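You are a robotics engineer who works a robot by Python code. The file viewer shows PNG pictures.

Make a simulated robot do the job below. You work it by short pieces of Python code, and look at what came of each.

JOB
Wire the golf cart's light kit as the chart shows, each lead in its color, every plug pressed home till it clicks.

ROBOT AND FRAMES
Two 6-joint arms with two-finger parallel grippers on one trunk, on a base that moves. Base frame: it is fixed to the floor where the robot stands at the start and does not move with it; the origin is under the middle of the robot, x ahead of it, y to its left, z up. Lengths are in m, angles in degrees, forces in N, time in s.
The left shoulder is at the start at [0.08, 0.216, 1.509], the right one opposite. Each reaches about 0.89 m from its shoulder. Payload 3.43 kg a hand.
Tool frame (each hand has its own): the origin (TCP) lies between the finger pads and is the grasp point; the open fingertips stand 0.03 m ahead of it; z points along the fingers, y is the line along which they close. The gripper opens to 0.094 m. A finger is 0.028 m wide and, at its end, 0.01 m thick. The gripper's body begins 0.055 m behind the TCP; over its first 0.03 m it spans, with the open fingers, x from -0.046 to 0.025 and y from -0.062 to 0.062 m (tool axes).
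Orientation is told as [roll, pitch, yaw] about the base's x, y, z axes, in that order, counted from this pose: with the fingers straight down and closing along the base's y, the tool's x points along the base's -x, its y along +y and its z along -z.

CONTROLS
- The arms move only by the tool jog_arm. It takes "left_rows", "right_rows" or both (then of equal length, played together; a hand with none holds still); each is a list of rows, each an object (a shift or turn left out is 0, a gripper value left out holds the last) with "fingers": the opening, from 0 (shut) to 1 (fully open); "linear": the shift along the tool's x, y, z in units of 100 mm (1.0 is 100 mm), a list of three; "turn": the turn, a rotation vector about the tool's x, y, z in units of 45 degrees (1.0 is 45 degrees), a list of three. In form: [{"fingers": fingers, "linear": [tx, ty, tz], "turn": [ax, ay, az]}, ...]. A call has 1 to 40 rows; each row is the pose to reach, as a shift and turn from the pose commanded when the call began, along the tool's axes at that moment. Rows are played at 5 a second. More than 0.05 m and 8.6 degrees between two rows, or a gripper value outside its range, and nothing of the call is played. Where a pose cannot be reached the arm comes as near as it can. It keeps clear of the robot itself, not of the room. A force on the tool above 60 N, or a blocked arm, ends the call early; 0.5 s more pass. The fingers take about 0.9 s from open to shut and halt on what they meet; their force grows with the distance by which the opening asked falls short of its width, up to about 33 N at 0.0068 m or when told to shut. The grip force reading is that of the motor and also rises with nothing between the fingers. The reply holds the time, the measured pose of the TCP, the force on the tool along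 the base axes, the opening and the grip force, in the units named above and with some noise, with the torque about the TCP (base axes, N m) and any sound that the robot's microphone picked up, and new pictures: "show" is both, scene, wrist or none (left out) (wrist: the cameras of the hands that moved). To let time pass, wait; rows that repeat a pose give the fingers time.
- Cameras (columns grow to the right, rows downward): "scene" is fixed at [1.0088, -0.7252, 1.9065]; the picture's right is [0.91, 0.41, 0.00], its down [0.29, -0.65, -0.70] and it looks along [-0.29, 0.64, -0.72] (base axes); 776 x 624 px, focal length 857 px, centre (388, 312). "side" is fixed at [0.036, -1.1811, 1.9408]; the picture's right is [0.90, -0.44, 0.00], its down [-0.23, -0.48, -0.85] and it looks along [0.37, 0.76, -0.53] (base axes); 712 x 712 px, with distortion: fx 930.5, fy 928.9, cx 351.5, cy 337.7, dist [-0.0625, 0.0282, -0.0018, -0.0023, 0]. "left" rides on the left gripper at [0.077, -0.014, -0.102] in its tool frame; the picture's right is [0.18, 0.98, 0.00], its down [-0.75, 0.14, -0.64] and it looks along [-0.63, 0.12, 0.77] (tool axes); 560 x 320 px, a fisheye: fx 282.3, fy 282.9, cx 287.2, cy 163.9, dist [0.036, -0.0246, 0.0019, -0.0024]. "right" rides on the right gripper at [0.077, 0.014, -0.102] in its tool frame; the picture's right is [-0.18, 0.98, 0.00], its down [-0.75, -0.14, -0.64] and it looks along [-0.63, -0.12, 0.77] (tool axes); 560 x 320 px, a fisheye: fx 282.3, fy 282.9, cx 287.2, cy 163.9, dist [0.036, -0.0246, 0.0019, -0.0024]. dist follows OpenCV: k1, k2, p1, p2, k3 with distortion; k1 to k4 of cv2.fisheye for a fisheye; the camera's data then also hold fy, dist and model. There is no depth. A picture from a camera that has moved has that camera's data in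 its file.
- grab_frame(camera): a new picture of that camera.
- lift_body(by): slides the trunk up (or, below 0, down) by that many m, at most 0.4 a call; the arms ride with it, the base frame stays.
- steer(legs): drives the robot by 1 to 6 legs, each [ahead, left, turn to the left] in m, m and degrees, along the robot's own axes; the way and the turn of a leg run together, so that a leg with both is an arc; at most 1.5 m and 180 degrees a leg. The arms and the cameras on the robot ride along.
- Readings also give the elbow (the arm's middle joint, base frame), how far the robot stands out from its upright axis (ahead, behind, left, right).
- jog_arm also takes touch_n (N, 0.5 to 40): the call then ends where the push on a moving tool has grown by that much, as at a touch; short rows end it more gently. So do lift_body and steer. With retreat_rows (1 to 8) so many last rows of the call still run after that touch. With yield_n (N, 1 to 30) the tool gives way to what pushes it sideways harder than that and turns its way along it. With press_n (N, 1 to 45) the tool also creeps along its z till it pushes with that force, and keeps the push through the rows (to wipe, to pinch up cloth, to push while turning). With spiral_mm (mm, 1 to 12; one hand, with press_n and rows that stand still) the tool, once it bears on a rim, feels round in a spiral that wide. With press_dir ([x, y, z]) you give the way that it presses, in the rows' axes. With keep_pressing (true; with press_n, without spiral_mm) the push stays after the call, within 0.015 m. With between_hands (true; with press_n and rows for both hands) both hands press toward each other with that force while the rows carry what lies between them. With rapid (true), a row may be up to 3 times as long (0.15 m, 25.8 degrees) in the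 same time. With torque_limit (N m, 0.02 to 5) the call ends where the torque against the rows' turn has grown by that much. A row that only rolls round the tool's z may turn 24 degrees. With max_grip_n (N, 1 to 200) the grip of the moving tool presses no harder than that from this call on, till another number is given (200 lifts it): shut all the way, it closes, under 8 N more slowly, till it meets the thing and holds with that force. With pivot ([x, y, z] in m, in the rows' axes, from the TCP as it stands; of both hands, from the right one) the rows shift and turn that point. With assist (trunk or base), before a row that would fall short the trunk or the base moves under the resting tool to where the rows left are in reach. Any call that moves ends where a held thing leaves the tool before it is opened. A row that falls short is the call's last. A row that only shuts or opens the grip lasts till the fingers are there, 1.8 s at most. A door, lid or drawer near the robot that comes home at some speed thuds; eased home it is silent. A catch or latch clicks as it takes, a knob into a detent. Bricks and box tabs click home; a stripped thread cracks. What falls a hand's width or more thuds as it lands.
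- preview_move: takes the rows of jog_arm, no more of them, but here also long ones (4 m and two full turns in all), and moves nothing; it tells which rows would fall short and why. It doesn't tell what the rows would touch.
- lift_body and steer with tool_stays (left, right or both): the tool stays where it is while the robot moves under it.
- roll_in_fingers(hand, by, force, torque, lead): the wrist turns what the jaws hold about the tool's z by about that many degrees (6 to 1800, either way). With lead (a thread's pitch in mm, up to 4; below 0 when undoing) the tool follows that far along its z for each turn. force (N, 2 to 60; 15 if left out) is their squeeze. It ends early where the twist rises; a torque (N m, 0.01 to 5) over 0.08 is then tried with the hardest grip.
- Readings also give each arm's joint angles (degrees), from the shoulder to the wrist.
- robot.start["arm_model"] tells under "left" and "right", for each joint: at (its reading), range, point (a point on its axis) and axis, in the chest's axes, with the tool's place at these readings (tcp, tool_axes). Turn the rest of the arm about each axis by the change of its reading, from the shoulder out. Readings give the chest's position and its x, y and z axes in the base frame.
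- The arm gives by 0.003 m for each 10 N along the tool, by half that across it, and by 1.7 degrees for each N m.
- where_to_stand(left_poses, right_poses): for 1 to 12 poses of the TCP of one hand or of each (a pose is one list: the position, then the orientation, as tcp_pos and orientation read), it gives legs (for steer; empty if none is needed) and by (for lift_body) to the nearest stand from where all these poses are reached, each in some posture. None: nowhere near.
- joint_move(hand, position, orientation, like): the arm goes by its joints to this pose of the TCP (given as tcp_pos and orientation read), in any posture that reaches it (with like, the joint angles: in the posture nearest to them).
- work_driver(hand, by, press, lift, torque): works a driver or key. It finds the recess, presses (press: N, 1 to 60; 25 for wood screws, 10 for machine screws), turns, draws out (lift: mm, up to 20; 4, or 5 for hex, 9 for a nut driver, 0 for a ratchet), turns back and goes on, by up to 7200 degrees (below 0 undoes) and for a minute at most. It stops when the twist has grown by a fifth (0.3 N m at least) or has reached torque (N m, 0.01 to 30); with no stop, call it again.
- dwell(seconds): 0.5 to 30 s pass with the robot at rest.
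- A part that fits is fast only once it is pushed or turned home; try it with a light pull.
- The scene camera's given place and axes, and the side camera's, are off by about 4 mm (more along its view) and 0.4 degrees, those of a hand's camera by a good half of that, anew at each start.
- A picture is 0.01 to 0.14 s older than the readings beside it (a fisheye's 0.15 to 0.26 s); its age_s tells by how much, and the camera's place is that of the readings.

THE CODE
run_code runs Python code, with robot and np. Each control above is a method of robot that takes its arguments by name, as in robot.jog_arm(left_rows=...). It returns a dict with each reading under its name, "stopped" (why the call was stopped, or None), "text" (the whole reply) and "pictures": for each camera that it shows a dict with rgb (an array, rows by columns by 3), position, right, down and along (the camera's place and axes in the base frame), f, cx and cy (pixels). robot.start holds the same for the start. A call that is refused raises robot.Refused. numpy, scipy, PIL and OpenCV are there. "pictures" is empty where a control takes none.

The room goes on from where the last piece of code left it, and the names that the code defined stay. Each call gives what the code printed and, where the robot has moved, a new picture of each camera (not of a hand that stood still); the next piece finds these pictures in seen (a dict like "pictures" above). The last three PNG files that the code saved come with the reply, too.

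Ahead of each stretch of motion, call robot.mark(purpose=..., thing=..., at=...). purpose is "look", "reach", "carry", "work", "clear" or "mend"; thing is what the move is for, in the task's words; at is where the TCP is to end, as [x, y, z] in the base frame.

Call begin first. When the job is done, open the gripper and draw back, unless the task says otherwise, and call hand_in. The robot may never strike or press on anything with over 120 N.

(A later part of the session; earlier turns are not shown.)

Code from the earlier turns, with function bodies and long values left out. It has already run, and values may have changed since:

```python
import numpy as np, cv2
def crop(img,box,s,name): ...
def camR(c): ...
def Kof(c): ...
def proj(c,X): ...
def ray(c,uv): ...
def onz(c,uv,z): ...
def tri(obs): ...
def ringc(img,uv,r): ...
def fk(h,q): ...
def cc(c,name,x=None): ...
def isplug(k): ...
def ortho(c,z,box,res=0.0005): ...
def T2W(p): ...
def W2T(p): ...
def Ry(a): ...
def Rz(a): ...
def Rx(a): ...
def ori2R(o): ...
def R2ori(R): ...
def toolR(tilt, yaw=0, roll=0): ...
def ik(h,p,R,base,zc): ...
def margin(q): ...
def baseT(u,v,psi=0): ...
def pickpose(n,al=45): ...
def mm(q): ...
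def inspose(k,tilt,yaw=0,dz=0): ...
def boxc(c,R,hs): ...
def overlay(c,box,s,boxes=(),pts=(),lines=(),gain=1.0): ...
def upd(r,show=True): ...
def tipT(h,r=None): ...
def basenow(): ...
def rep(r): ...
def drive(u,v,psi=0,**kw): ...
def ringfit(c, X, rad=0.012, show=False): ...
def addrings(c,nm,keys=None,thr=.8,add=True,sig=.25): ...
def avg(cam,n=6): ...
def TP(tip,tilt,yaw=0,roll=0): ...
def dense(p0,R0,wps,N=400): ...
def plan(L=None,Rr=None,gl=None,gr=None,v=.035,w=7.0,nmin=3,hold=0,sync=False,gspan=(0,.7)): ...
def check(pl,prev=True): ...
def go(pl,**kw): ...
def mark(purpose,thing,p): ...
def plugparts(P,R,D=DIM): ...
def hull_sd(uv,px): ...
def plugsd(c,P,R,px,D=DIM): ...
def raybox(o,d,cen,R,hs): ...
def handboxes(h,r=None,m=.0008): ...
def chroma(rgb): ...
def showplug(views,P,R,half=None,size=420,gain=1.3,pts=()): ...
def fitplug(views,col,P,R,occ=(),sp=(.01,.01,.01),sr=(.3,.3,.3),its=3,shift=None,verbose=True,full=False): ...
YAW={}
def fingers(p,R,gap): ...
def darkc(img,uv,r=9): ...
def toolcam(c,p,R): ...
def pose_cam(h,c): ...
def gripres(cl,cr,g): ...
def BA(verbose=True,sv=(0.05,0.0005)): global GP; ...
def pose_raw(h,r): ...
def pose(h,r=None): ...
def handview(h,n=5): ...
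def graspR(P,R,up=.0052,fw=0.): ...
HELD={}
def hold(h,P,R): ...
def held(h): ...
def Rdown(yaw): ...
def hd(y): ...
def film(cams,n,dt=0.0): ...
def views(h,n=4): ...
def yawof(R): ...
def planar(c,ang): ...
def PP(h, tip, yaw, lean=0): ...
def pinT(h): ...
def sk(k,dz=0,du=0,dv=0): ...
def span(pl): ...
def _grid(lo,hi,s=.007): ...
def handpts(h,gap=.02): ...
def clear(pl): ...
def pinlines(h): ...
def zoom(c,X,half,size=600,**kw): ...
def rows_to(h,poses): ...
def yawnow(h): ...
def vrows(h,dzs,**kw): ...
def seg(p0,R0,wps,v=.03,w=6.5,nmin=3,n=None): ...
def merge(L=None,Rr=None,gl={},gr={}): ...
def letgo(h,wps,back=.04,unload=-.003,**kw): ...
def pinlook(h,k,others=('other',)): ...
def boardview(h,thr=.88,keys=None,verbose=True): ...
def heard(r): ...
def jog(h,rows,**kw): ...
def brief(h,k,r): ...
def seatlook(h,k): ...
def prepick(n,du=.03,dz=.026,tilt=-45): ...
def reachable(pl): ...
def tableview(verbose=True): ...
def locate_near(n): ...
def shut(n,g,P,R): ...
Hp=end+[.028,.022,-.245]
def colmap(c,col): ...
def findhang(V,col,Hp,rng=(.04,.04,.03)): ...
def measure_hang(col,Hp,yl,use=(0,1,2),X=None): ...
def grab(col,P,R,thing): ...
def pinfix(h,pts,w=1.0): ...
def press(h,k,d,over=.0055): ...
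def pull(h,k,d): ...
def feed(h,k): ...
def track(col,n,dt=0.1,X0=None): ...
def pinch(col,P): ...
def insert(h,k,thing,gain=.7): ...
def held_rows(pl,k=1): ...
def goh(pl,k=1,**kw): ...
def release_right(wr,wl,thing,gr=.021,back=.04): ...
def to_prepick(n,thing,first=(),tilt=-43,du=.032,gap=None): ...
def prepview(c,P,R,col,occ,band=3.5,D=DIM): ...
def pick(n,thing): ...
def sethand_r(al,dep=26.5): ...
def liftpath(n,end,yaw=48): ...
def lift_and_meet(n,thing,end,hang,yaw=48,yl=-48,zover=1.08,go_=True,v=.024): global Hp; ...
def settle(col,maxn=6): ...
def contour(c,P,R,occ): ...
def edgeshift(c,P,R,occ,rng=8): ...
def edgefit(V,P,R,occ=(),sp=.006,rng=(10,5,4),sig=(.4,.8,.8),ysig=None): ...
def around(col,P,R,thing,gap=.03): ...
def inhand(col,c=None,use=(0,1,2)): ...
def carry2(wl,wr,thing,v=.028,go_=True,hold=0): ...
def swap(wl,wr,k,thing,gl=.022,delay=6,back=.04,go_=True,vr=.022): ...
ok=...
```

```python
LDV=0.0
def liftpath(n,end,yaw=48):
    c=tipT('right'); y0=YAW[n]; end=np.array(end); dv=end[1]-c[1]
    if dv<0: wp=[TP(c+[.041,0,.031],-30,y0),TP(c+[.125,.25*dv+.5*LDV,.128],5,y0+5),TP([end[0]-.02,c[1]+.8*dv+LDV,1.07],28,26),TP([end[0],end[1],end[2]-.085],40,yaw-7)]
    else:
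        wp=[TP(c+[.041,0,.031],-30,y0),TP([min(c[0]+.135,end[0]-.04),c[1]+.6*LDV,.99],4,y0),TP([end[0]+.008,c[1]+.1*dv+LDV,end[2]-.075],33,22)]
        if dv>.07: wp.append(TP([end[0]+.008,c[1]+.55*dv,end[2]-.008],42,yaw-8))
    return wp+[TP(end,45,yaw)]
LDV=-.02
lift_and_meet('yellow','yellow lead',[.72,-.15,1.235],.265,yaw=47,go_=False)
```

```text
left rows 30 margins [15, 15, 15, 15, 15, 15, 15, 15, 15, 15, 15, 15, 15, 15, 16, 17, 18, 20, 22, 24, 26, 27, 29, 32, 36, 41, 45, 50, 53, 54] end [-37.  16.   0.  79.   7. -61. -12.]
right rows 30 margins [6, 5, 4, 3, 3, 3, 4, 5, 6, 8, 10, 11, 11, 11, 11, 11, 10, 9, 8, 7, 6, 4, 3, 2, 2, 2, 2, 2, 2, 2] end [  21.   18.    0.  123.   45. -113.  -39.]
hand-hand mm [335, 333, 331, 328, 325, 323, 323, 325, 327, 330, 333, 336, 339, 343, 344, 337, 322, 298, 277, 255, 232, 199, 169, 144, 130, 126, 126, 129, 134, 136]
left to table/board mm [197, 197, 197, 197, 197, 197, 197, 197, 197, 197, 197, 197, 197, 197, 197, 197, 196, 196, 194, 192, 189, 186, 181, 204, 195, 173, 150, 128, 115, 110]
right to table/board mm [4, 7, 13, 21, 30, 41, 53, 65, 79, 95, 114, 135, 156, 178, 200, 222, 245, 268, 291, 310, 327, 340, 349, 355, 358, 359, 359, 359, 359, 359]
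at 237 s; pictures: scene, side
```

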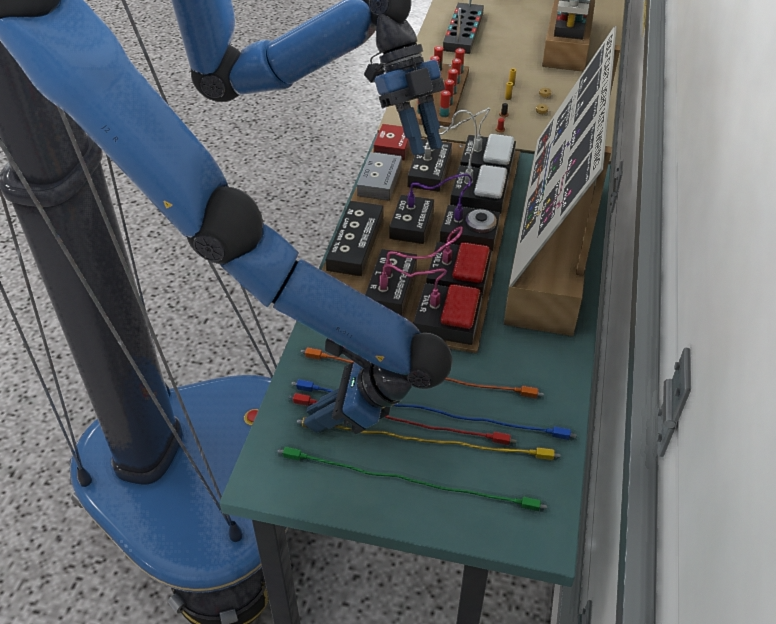

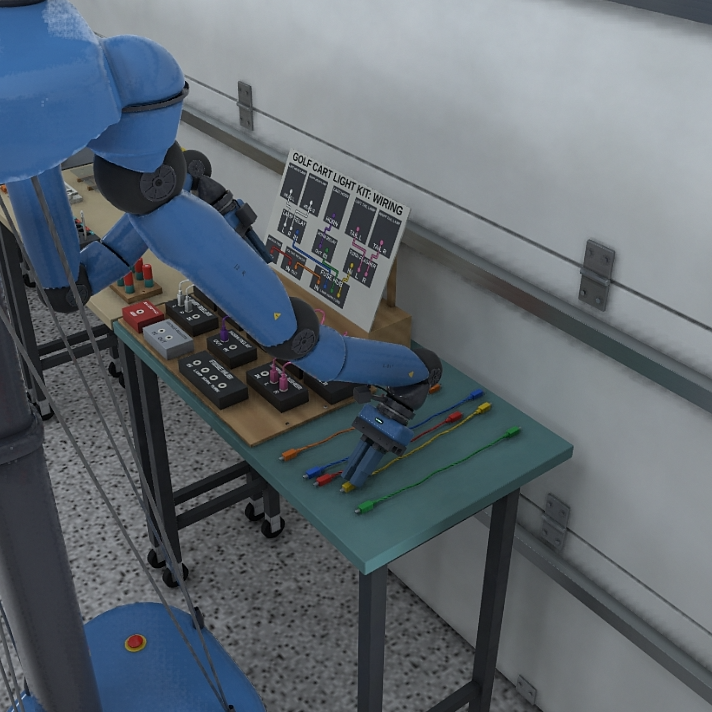

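```python
if lift_and_meet('yellow','yellow lead',[.722,-.15,1.235],.265,yaw=47):
    print(Hp); X=settle('yellow')
```

```text
left rows 30 margins [15, 15, 15, 15, 15, 15, 15, 15, 15, 15, 15, 15, 15, 15, 16, 17, 18, 20, 22, 24, 26, 27, 30, 32, 36, 41, 46, 50, 53, 54] end [-37.  16.   0.  79.   7. -61. -12.]
right rows 30 margins [6, 5, 4, 3, 3, 3, 4, 5, 7, 8, 10, 11, 11, 11, 11, 11, 10, 9, 8, 7, 6, 4, 3, 3, 2, 2, 2, 2, 2, 2] end [  21.   18.    0.  123.   45. -113.  -39.]
hand-hand mm [335, 333, 331, 328, 325, 323, 323, 325, 327, 330, 333, 336, 339, 343, 344, 337, 322, 299, 277, 255, 233, 200, 170, 144, 130, 126, 127, 130, 134, 136]
left to table/board mm [197, 197, 197, 197, 197, 197, 197, 197, 197, 197, 197, 197, 197, 197, 197, 197, 196, 196, 194, 192, 189, 186, 181, 204, 195, 173, 150, 128, 115, 110]
right to table/board mm [4, 7, 13, 21, 30, 41, 53, 65, 79, 95, 114, 135, 156, 177, 200, 222, 245, 268, 291, 310, 327, 340, 349, 355, 358, 359, 359, 359, 359, 359]
t 243.6 stopped: None ["left joints allow a turn about the tool's z of: [160.0, -180.0]", "right joints allow a turn about the tool's z of: [210.0, -130.0]"] base [0.178  0.0793] -0.3 zc 1.5085
  l tip [ 0.7112 -0.0848  0.9692] ori [  0.1 -35.2 -48. ] F [ 0.2 -0.9  0.6] gap 0.0502 0.1 q [-37  16   0  78   7 -60 -12]
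  r tip [ 0.7222 -0.1509  1.2348] ori [  0.5 -45.1  46.4] F [0.6 0.2 0.1] gap 0.0113 32.6 q [  21   18    0  123   46 -113  -39]
[ 0.7485 -0.1235  0.97  ]
[ 0.7725 -0.1195  0.97  ] 5.6
[ 0.7665 -0.1215  0.97  ] 5.5
[ 0.7625 -0.1215  0.968 ] 5.6
[ 0.7605 -0.1215  0.966 ] 5.6
[ 0.7605 -0.1215  0.966 ] 5.6
at 246 s; pictures: scene, right, left, side
```

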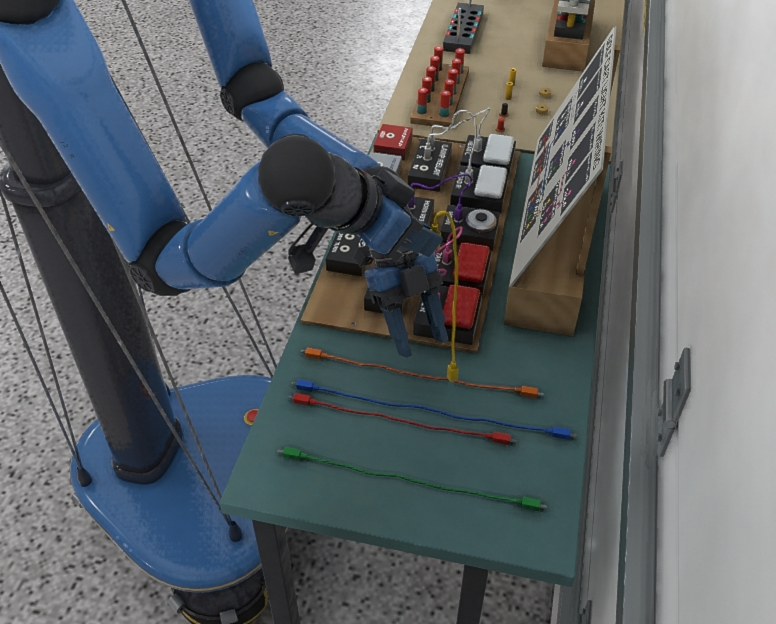

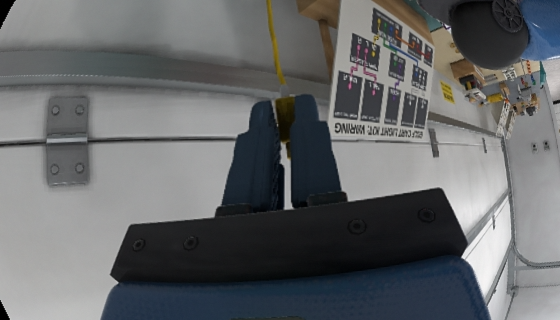

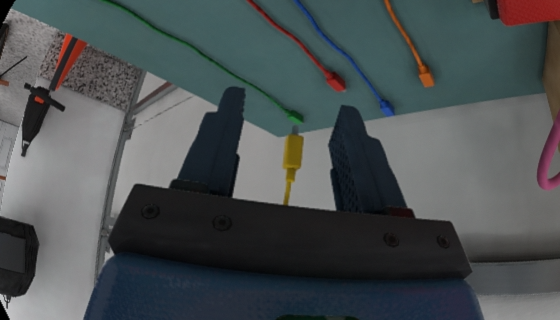

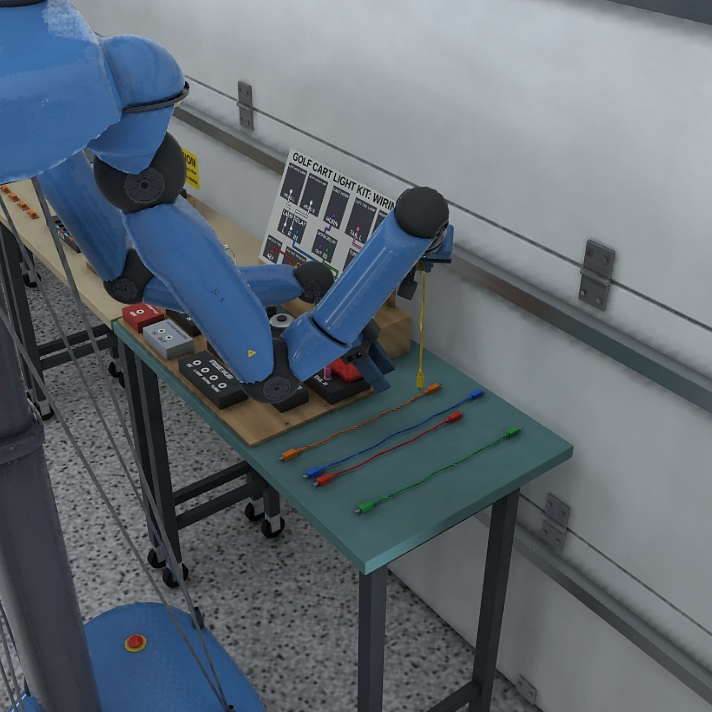

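```python
X=settle('yellow'); P,R=measure_hang('yellow',Hp,-48)
```

```text
[ 0.7605 -0.1215  0.966 ] 5.6
[ 0.7605 -0.1215  0.966 ] 5.6
found [ 0.7605 -0.1215  0.968 ] 8.48
yellow d mm [-1.3 -0.2 -0.2] deg [ 5.1 -0.9  0.3] sig [0.4 0.2 1.1] [2.2 1.5 0.5] shift,dil [ 0.   0.  -0.3  0.7 -0.1  0.1 -0.1  0.3  0.1] npx [680, 276, 237] rms 0.15
plug [ 0.7602 -0.1214  0.9693] axis [ 0.0141 -0.0084 -0.9999] yaw -53.1 tip [ 0.711  -0.0852  0.9693]
at 246 s; pictures: a.png
```

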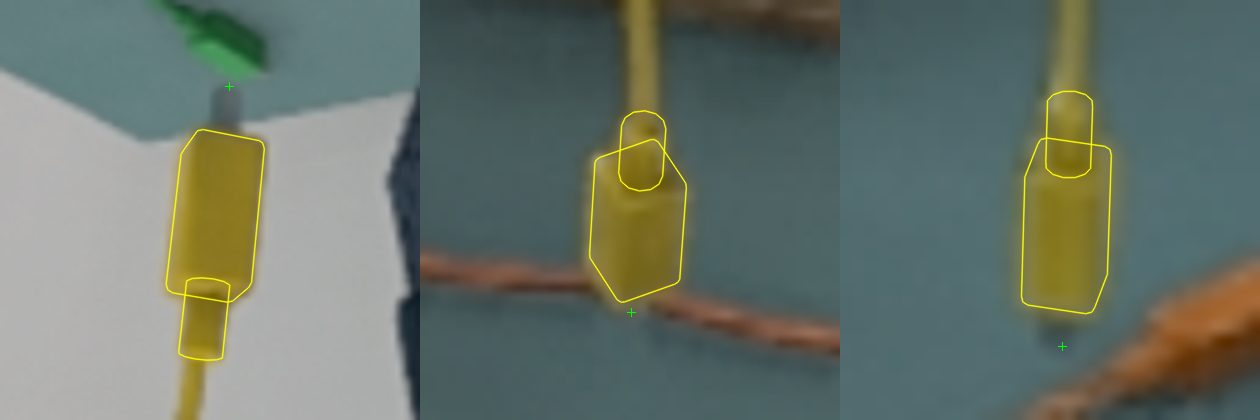

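```python
P,R=around('yellow',P,R,'yellow lead, hanging plug')
```

```text
t 248.1 in tool [ 3.9 -5.3 29.8] moved [-3.1 -0.6 -1.1] yaw -1.3
at 248 s; pictures: scene, left, side, b.png
```

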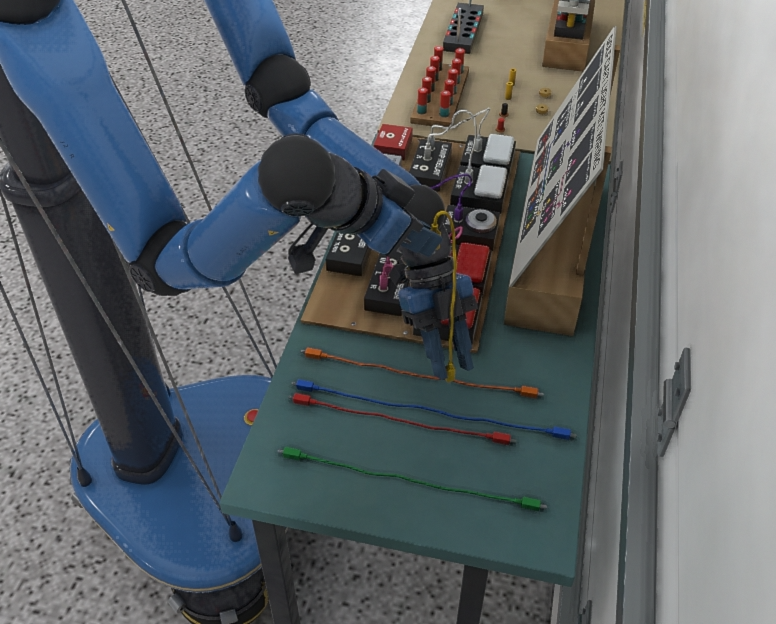

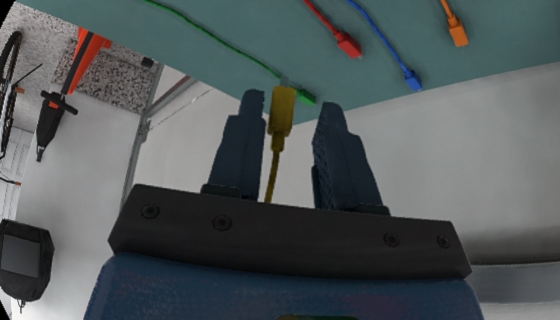

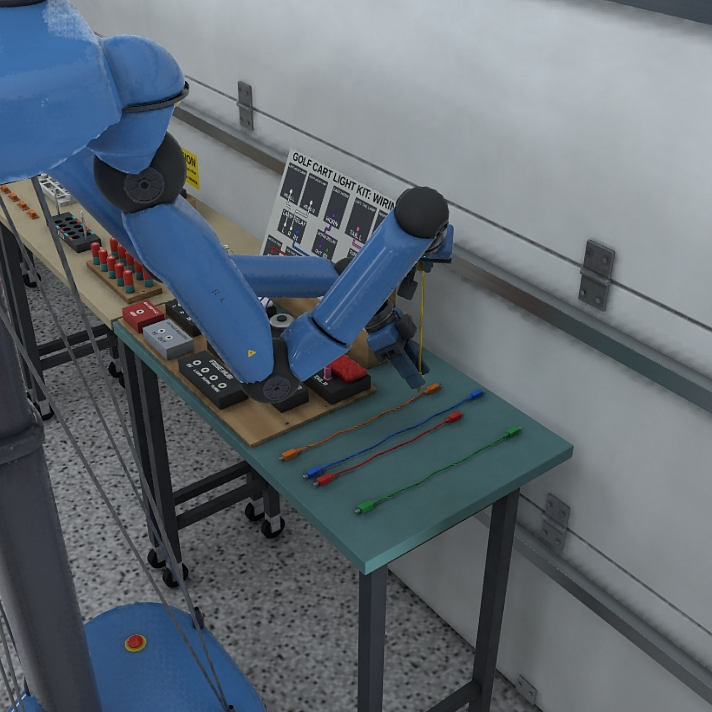

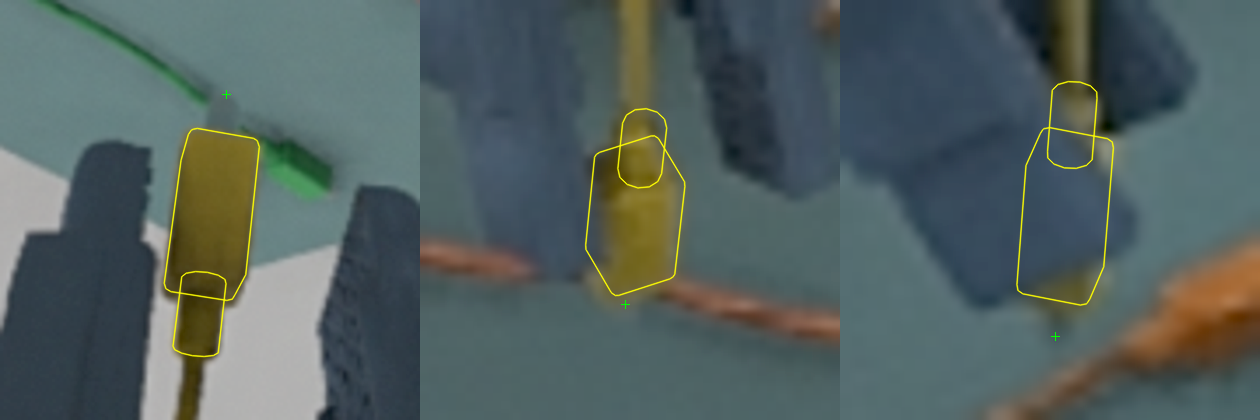

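```python
pinch('yellow',P)
```

```text
shift [ 2.6 -2.7  1.4] gap 0.0112 33.2
yellow d mm [ 1.8  1.2 -0.6] deg [ 0.1 -0.  -0.3] sig [0.4 0.1 0.8] [0.2 0.2 0.2] shift,dil [ 0.   0.  -0.7 -0.  -0.  -0.  -1.8  0.1  0. ] npx [375, 144, 0] rms 0.55
in hand left [ 1.5  1.2 30.1] axis [ 0.5772 -0.0054  0.8166] tip [14.2  1.1 48.1]
at 249 s; pictures: scene, left, side, a.png
```

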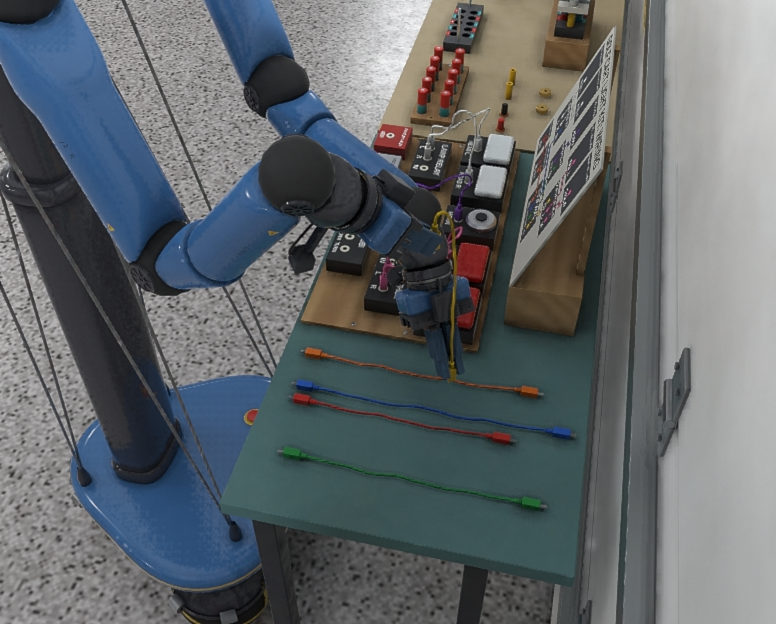

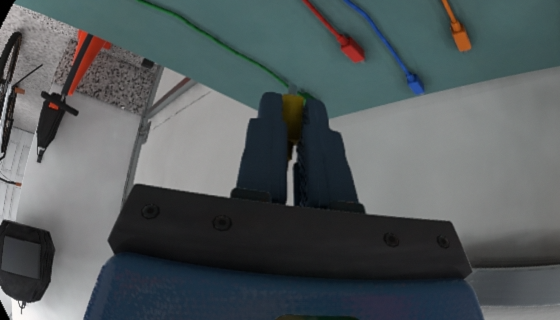

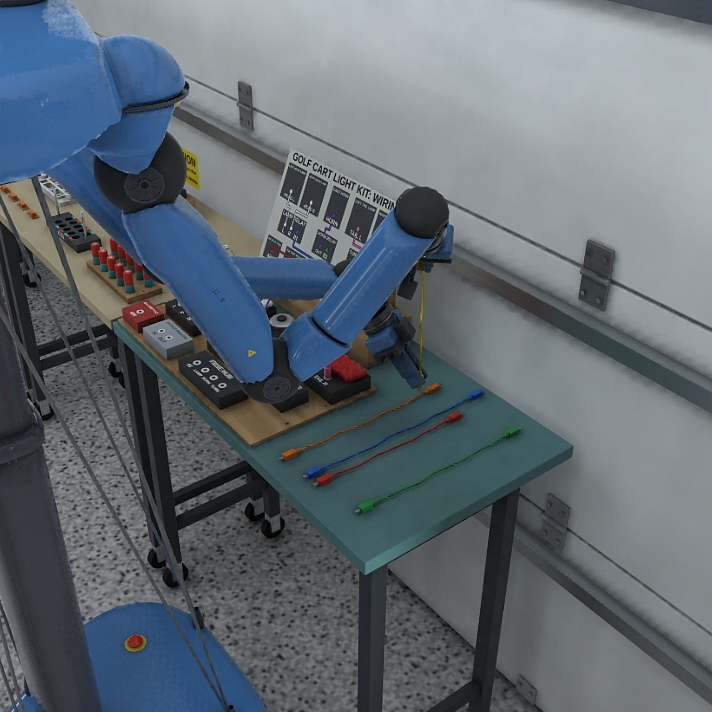

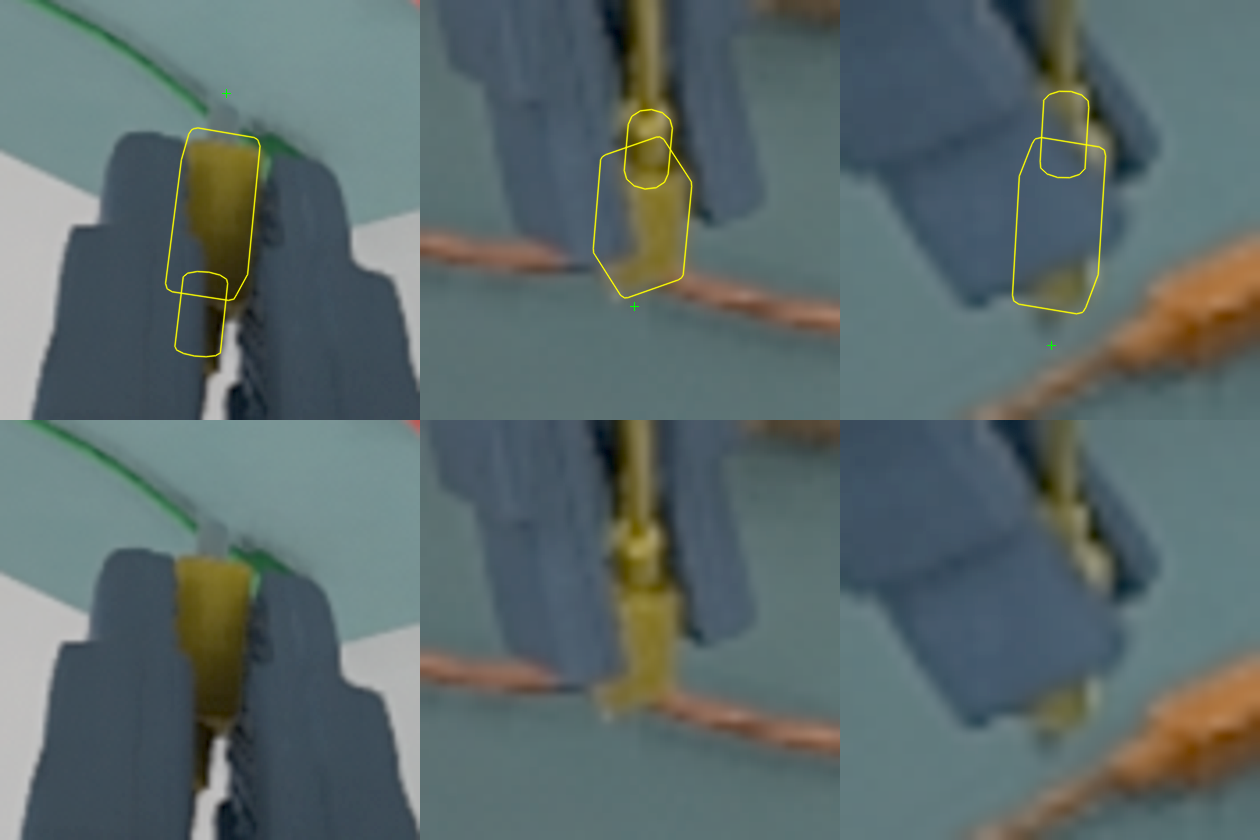

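```python
HELD['left']=(HELD['left'][0]-HELD['left'][1][:,0]*.0018+[0,-.0005,0],HELD['left'][1])
def baseuv(): b,_=basenow(); return W2T([b[0],b[1],0])[:2]
def shifted(wps,stand):
    d=T2W(np.r_[np.array(stand)-baseuv(),0]); return [(p-d,R) for p,R in wps]
def preview_at(stand,wl,wr,v=.04):
    wl=shifted(wl,stand); wr=shifted(wr,stand); b,zc=basenow()
    n=len(wl); pl=merge(wl,wr); t=robot.preview_move(**pl[0])['text']
    ms={h:[int(margin(ik(h,p,R,b,zc))) for p,R in ps] for h,ps in(('left',wl),('right',wr))}
    return ('OK' if 'every row' in t else t[:260]),ms
for stand in[(0.14,0.2),(0.11,0.2),(0.08,0.2),(0.11,0.15),(0.08,0.15),(0.08,0.1),(0.11,0.25),(0.05,0.12)]:
    wl=[PP('left',sk('TF_IN',.19),-25),PP('left',sk('TF_IN',.013),-20),PP('left',sk('TF_IN',-.012),-20),TP([0.56,0.35,1.0],35,-48),TP([0.56,0.35,1.0],35,-48)]
    wr=[PP('right',sk('TF_IN',.24,-.09,-.145),30),PP('right',sk('TF_IN',.13,-.09,-.135),30),PP('right',sk('TF_IN',.13,-.09,-.135),30),PP('right',sk('FH_TURN',.012),20),PP('right',sk('FH_TURN',-.012),20)]
    print(stand,*preview_at(stand,wl,wr))
```

```text
(0.14, 0.2) right hand would fall short: row 1 (row 1: joint 3 at its end (1 is at the shoulder); short by 0.049 m and 4.0 degrees; another posture of the arm reaches the last pose; with assist the robot looks for a place from which the rows are in reach) {'left': [23, 50, 55, 26, 26], 'right': [-4, 12, 12, 39, 42]}
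(0.11, 0.2) right hand would fall short: row 1 (row 1: joint 3 at its end (1 is at the shoulder); short by 0.008 m and 1.0 degrees; another posture of the arm reaches the last pose; with assist the robot looks for a place from which the rows are in reach) {'left': [26, 54, 60, 30, 30], 'right': [0, 15, 15, 41, 46]}
(0.08, 0.2) OK {'left': [28, 58, 60, 31, 31], 'right': [3, 18, 18, 43, 49]}
(0.11, 0.15) right hand would fall short: row 1 (row 1: joint 3 at its end (1 is at the shoulder); short by 0.022 m and 2.0 degrees; another posture of the arm reaches the last pose; with assist the robot looks for a place from which the rows are in reach) {'left': [23, 50, 55, 26, 26], 'right': [-1, 15, 15, 45, 50]}
(0.08, 0.15) OK {'left': [27, 55, 60, 26, 26], 'right': [2, 18, 18, 48, 53]}
(0.08, 0.1) OK {'left': [25, 52, 57, 22, 22], 'right': [3, 19, 19, 53, 55]}
(0.11, 0.25) right hand would fall short: row 2, 3, 4, 5 (row 2: the arm would meet the robot's body; short by 0.089 m and 0.0 degrees; another posture of the arm reaches the last pose; with assist the robot looks for a place from which the rows are in reach) {'left': [27, 57, 59, 30, 30], 'right': [1, 17, 17, 38, 41]}
(0.05, 0.12) OK {'left': [27, 58, 61, 25, 25], 'right': [7, 22, 22, 54, 59]}
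at 249 s; pictures: scene, side
```

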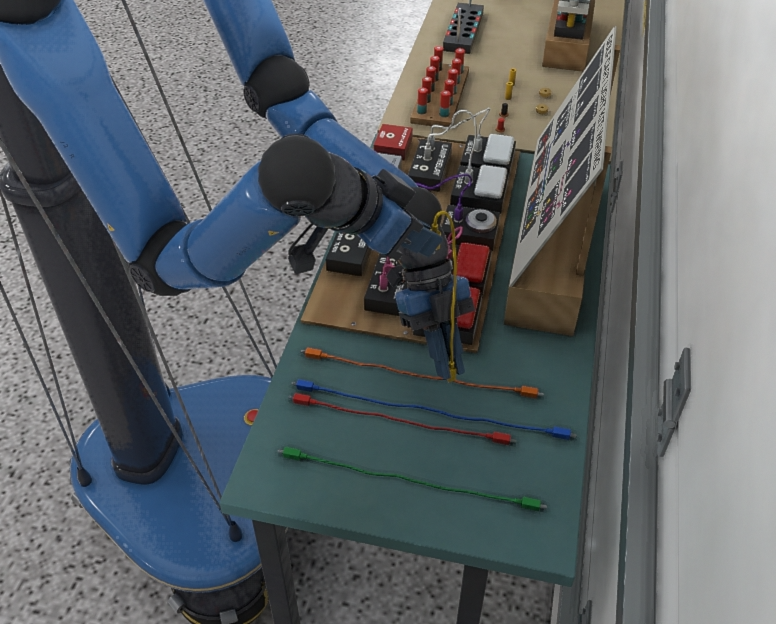

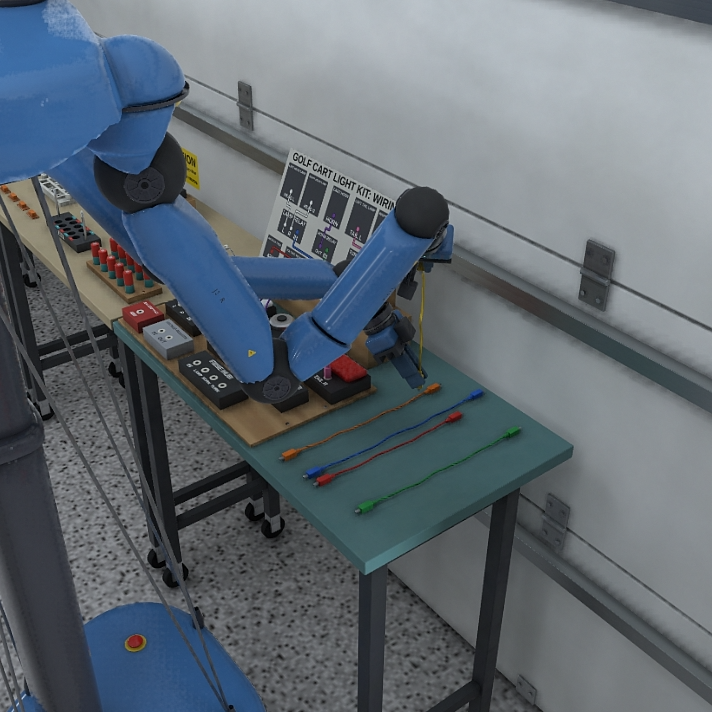

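```python
print(pinT('left'),pinT('right'),yawnow('left'),yawnow('right'))
stand=np.array([0.09,0.18]); sh=np.r_[stand-baseuv(),0]
Lp=np.array([0.585,0.185,1.075])-sh; Rp_=np.array([0.515,0.035,1.115])-sh
wl=[PP('left',np.array([0.745,-0.085,1.03]),-47),PP('left',np.array([0.71,-0.01,1.072]),-38),PP('left',Lp,-25)]
wr=[PP('right',np.array([0.69,-0.175,1.195]),42),PP('right',np.array([0.645,-0.135,1.15]),36),PP('right',Rp_,30)]
carry2(wl,wr,'yellow lead',go_=False)
```

```text
[ 0.7578 -0.1223  0.9459] [ 0.7267 -0.1459  1.2107] -53.02096989673169 46.75065574450593
left rows 14 margins [38, 43, 49, 47, 42, 38, 35, 32, 30, 29, 28, 27, 25, 25] end [-27.   1.   0. 122.  -1. -88.   2.]
right rows 14 margins [2, 1, 1, 2, 4, 6, 9, 9, 7, 5, 4, 3, 3, 2] end [  4. -19.   0. 144.  24. -86. -28.]
span [0.263 0.249 0.229 0.209 0.188 0.171 0.159 0.154 0.154 0.158 0.162 0.166 0.169 0.17 ]
hand-hand mm [99, 93, 92, 91, 81, 73, 70, 70, 76, 83, 90, 97, 100, 101]
left to table/board mm [99, 114, 136, 158, 178, 194, 207, 217, 220, 194, 185, 185, 185, 186]
right to table/board mm [359, 357, 351, 343, 331, 320, 309, 299, 290, 281, 274, 268, 265, 264]
at 249 s; pictures: scene, side
```

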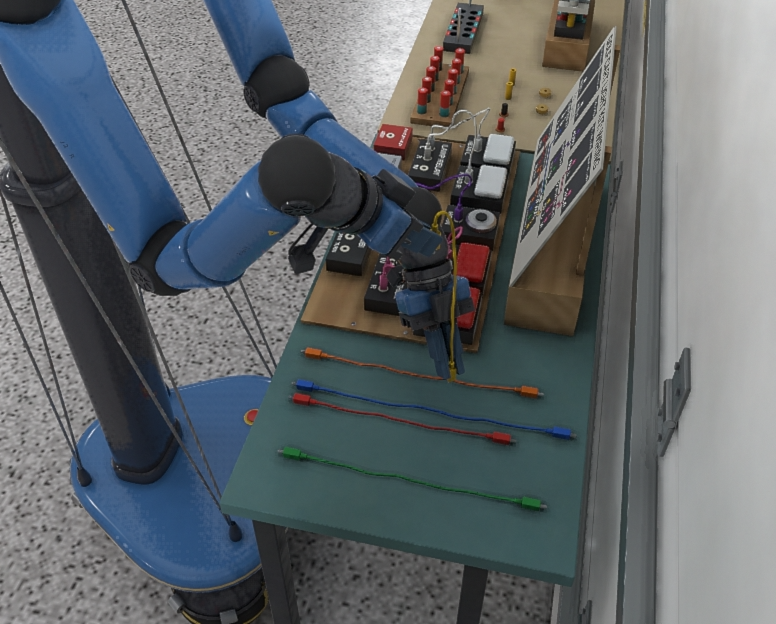

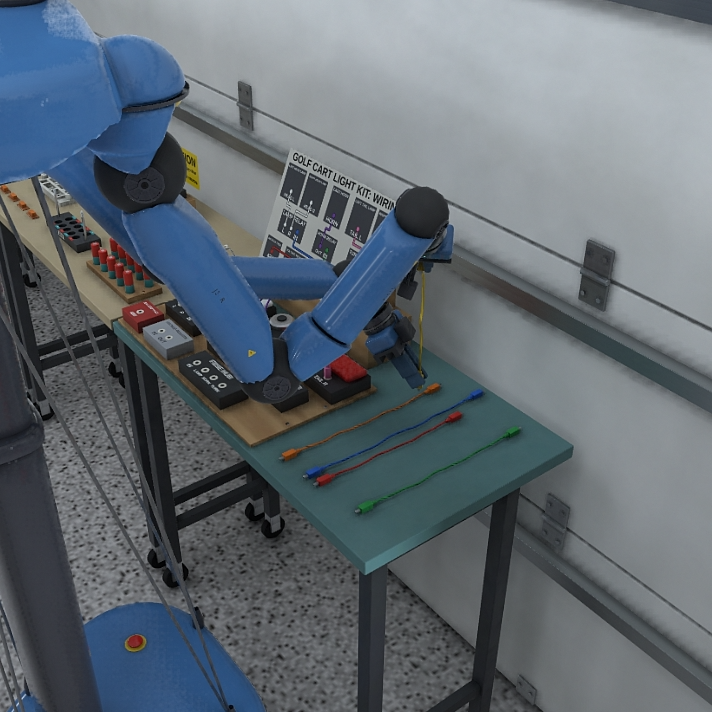

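```python
Rp_=np.array([0.525,0.035,1.108])-sh
wr=[PP('right',np.array([0.695,-0.17,1.19]),42),PP('right',np.array([0.652,-0.135,1.145]),36),PP('right',Rp_,30)]
if carry2(wl,wr,'yellow lead'):
    mark('carry','yellow lead',pose('left')[0]+T2W(sh)); r=drive(*stand)
    print(pinT('left'),pinT('right'))
```

```text
left rows 14 margins [38, 43, 49, 47, 42, 38, 35, 32, 30, 29, 28, 27, 25, 25] end [-27.   1.   0. 122.  -1. -88.   2.]
right rows 14 margins [2, 2, 2, 3, 5, 8, 10, 10, 8, 7, 6, 5, 5, 5] end [  4. -18.   0. 142.  24. -85. -28.]
span [0.262 0.247 0.223 0.2   0.178 0.162 0.151 0.146 0.147 0.151 0.156 0.161 0.164 0.165]
hand-hand mm [99, 91, 87, 84, 73, 66, 63, 66, 73, 82, 89, 96, 100, 102]
left to table/board mm [99, 114, 136, 158, 178, 194, 207, 217, 220, 194, 185, 185, 185, 186]
right to table/board mm [358, 354, 347, 336, 324, 313, 302, 292, 283, 275, 267, 261, 258, 257]
t 252.3 stopped: None ["left joints allow a turn about the tool's z of: [170.0, -170.0]", "right joints allow a turn about the tool's z of: [200.0, -140.0]"] base [0.178  0.0793] -0.3 zc 1.5085
  l tip [0.6751 0.0862 1.0954] ori [ -0.1 -35.4 -25.1] F [ 0.6  0.6 -0.8] gap 0.0112 33.1 q [-27   1   0 122  -1 -87   2]
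  r tip [ 0.6065 -0.0687  1.1314] ori [ -0.4 -45.   30.5] F [-0.   0.3 -0.5] gap 0.0113 32.8 q [  4 -18   0 142  24 -84 -28]
t 254.0 stopped: None [] base [0.0849 0.176 ] -0.1 zc 1.5091
  l tip [0.5863 0.1823 1.0943] ori [ -0.1 -35.3 -25.2] F [ 0.8  0.3 -0.7] gap 0.0112 33.2 q [-27   1   0 121  -1 -87   2]
  r tip [0.5178 0.0286 1.1297] ori [ -0.2 -44.9  30.4] F [0.4 0.2 0.2] gap 0.0113 33.0 q [  4 -18   0 142  24 -85 -29]
[0.5849 0.1821 1.0731] [0.5234 0.0321 1.1057]
at 254 s; pictures: scene, right, left, side
```

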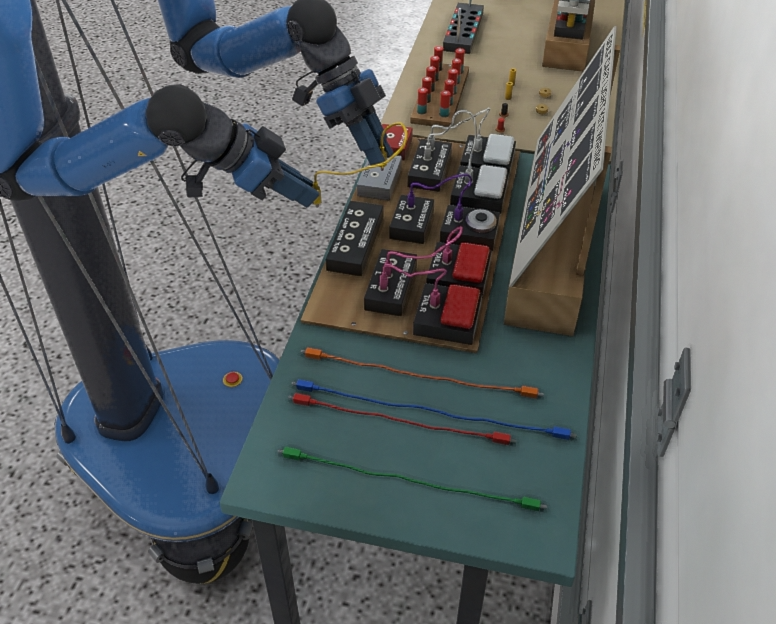

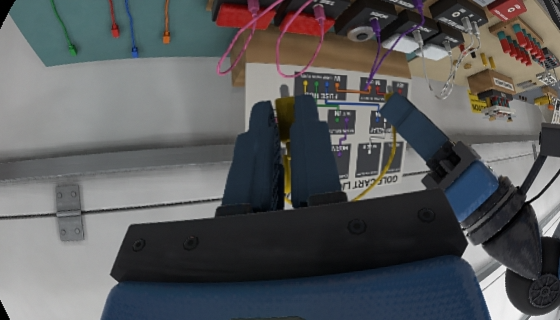

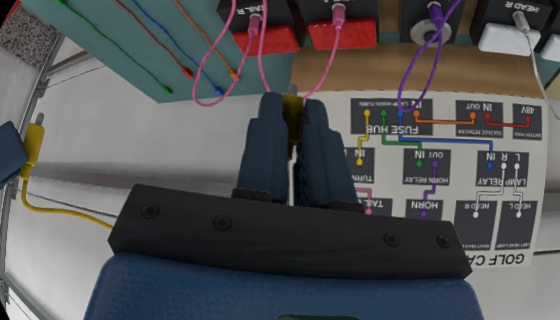

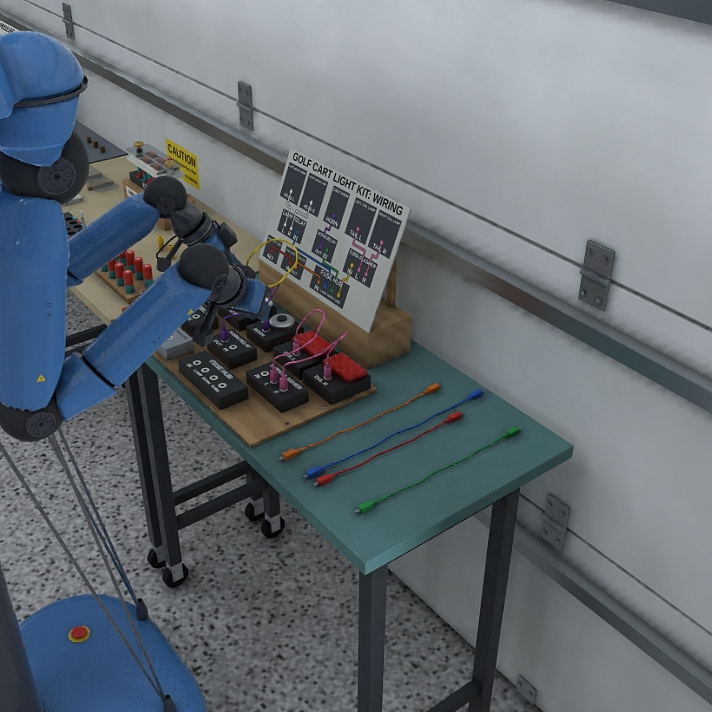

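```python
k='TF_IN'
wl=[PP('left',sk(k,.075,-.016,.005),-18),PP('left',sk(k,.013),-16)]
wr=[PP('right',np.array([0.52,0.035,1.01]),30)]
if carry2(wl,wr,'yellow lead plug to TURN FLASHER IN',v=.025,hold=1): pinlook('left',k)
```

```text
left rows 10 margins [26, 29, 32, 35, 38, 42, 46, 51, 55, 57] end [-30.   1.   0.  90. -10. -57.  17.]
right rows 10 margins [6, 7, 9, 10, 12, 14, 16, 17, 19, 19] end [  3. -24.   0. 127.  25. -66. -36.]
span [0.166 0.167 0.169 0.171 0.174 0.177 0.182 0.187 0.192 0.194]
hand-hand mm [101, 97, 92, 89, 87, 85, 84, 83, 83, 83]
left to table/board mm [178, 160, 139, 118, 97, 76, 55, 35, 18, 13]
right to table/board mm [213, 203, 192, 180, 168, 157, 145, 133, 124, 121]
t 257.1 stopped: None ["left joints allow a turn about the tool's z of: [190.0, -150.0]", "right joints allow a turn about the tool's z of: [200.0, -130.0]"] base [0.0847 0.1763] -0.1 zc 1.5089
  l tip [0.6072 0.1741 0.9222] ori [  0.3 -35.6 -15.9] F [ 1.  -0.1  0.2] gap 0.0112 32.7 q [-31   1   0  90 -10 -57  18]
  r tip [0.5122 0.0319 1.0364] ori [ -0.4 -45.1  30.5] F [-0.2 -0.6 -0.4] gap 0.0113 33.0 q [  4 -24   0 128  26 -66 -37]
left rings ['HR_IN', 'TF_IN'] corr deg [-0.04  0.07 -0.27] mm [ 0.2  0.1 -0.5] res [-0.1  0.2  0.  -0.2]
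right rings ['FH_IN', 'HR_IN', 'TF_IN'] corr deg [-0.02  0.05 -0.03] mm [ 0.3  0.3 -0.8] res [-0.2  0.1  0.1  0.1  0.1 -0.2]
pin - socket [ 0.2  2.3 12.3]
at 257 s; pictures: scene, right, left, side, a.png
```

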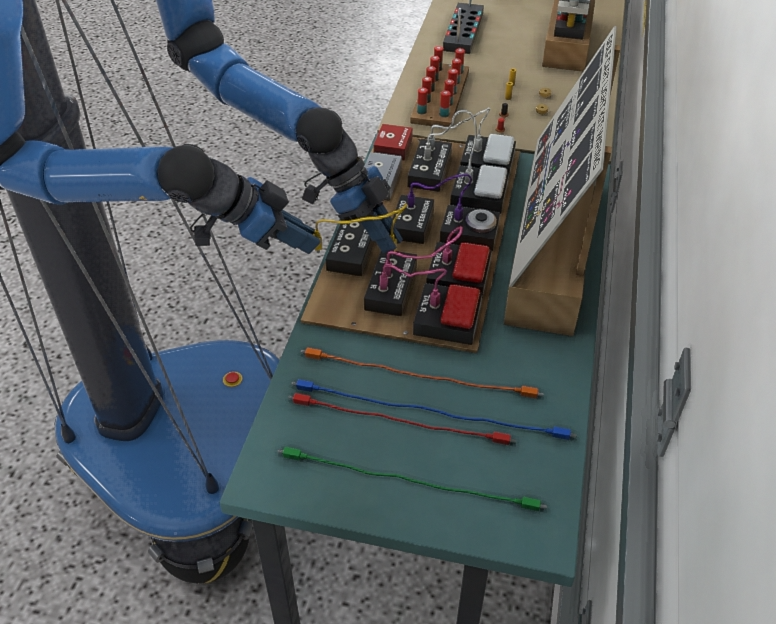

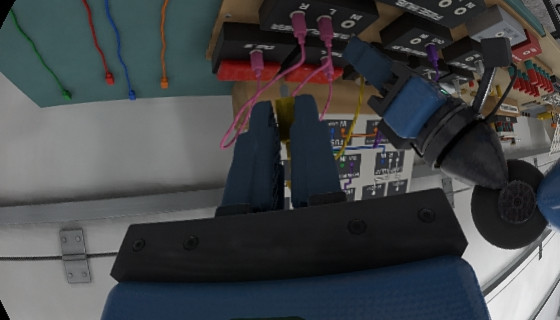

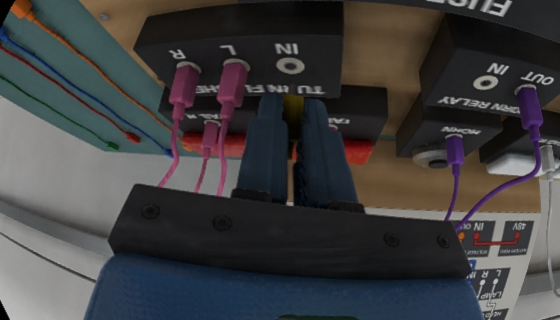

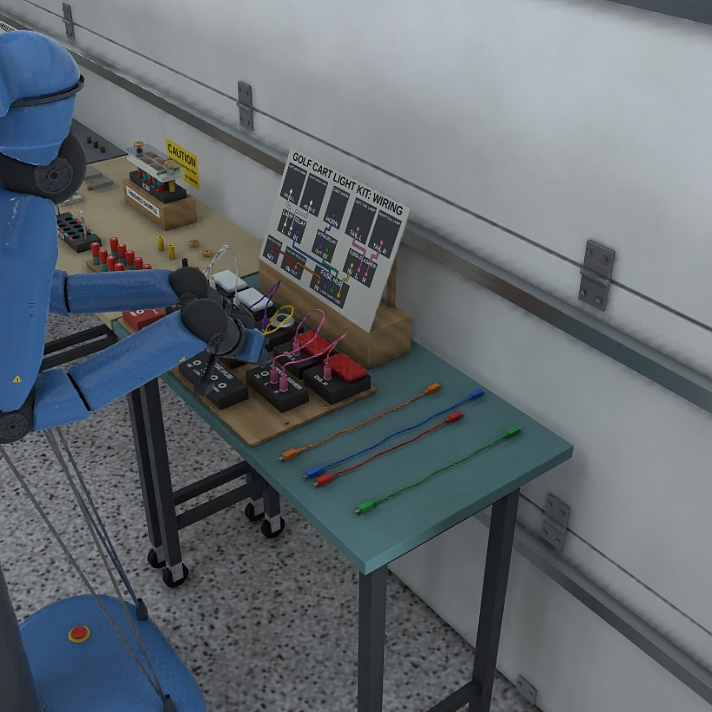

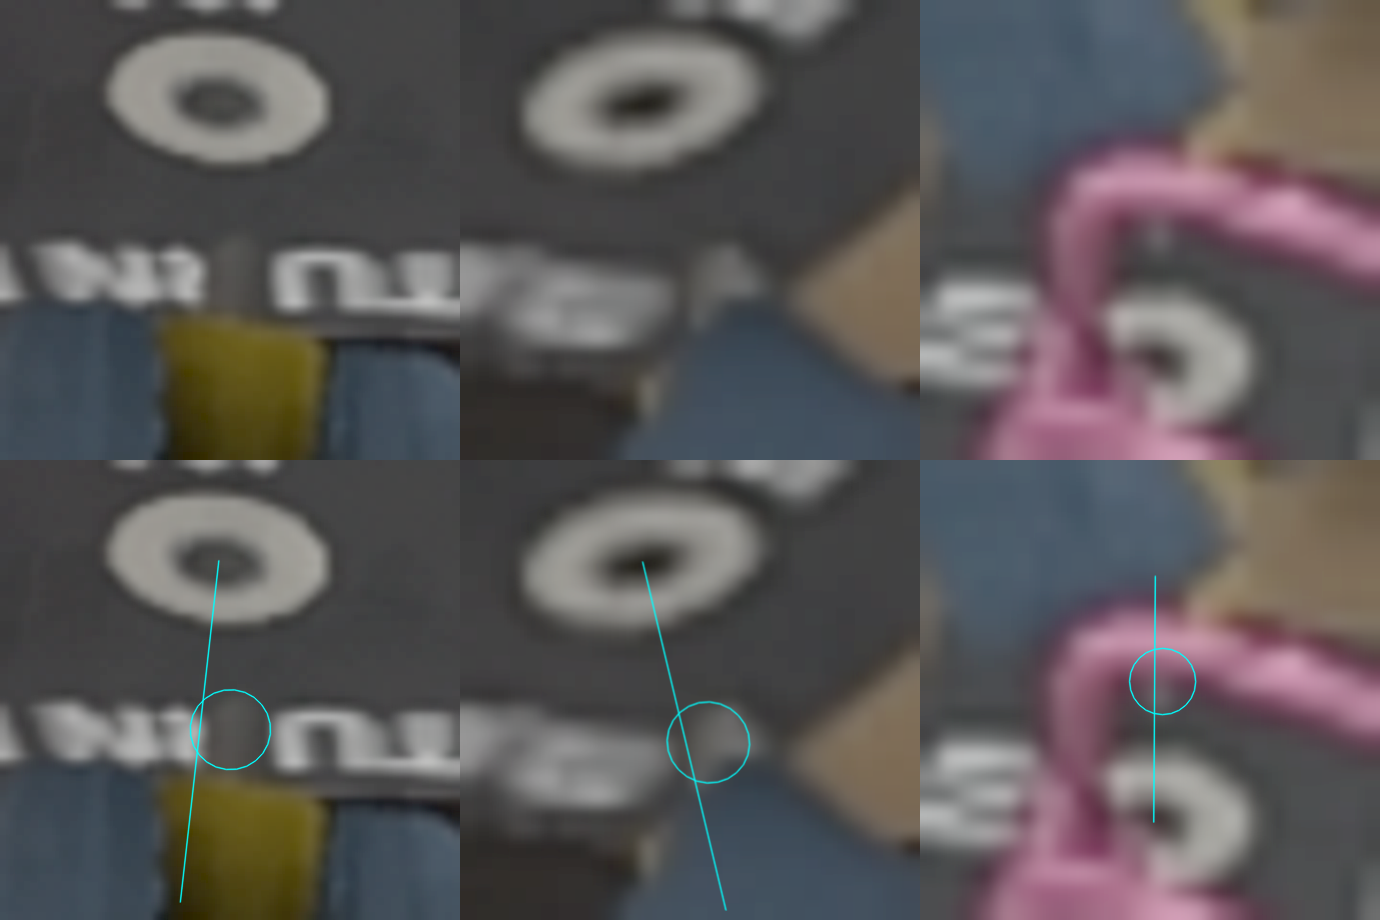

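```python
pinfix('left',{0:(238,274),1:(720,286),2:(1162,222)})
print((pinT('left')-sk('TF_IN'))*1e3)
ok=insert('left','TF_IN','yellow lead plug into TURN FLASHER IN',gain=.85)
print(ok); seatlook('left','TF_IN')
```

```text
pin fix mm [ 0.1  0.5 -0.2] [array([-0.1, -0.4]), array([-0.3, -0.1]), array([ 0. , -0.3])]
[ 0.1737  2.8503 12.4565]
t 258.0 pin-socket [-0.8 -0.9  7.1] F [ 0.5 -0.3 -0.8] []  gap 0.0112
t 259.2 pin-socket [ 0.8  0.3 -3. ] F [ 0.9 -0.1  4.4] []  gap 0.0112
t 260.7 pin-socket [-0.  -0.3 -9.8] F [-4.1  1.6 13.9] ['heard: snap']  gap 0.0112
t 261.6 pin-socket [  0.5  -0.  -10.3] F [ 3.1  0.1 -7.8] []  gap 0.0112
HOLDS
True
box (253, 71, 323, 141) scale 6.571428571428571
box (334, 12, 364, 42) scale 15.333333333333334
box (379, 246, 403, 270) scale 19.166666666666668
at 262 s; pictures: scene, left, side, a.png
```

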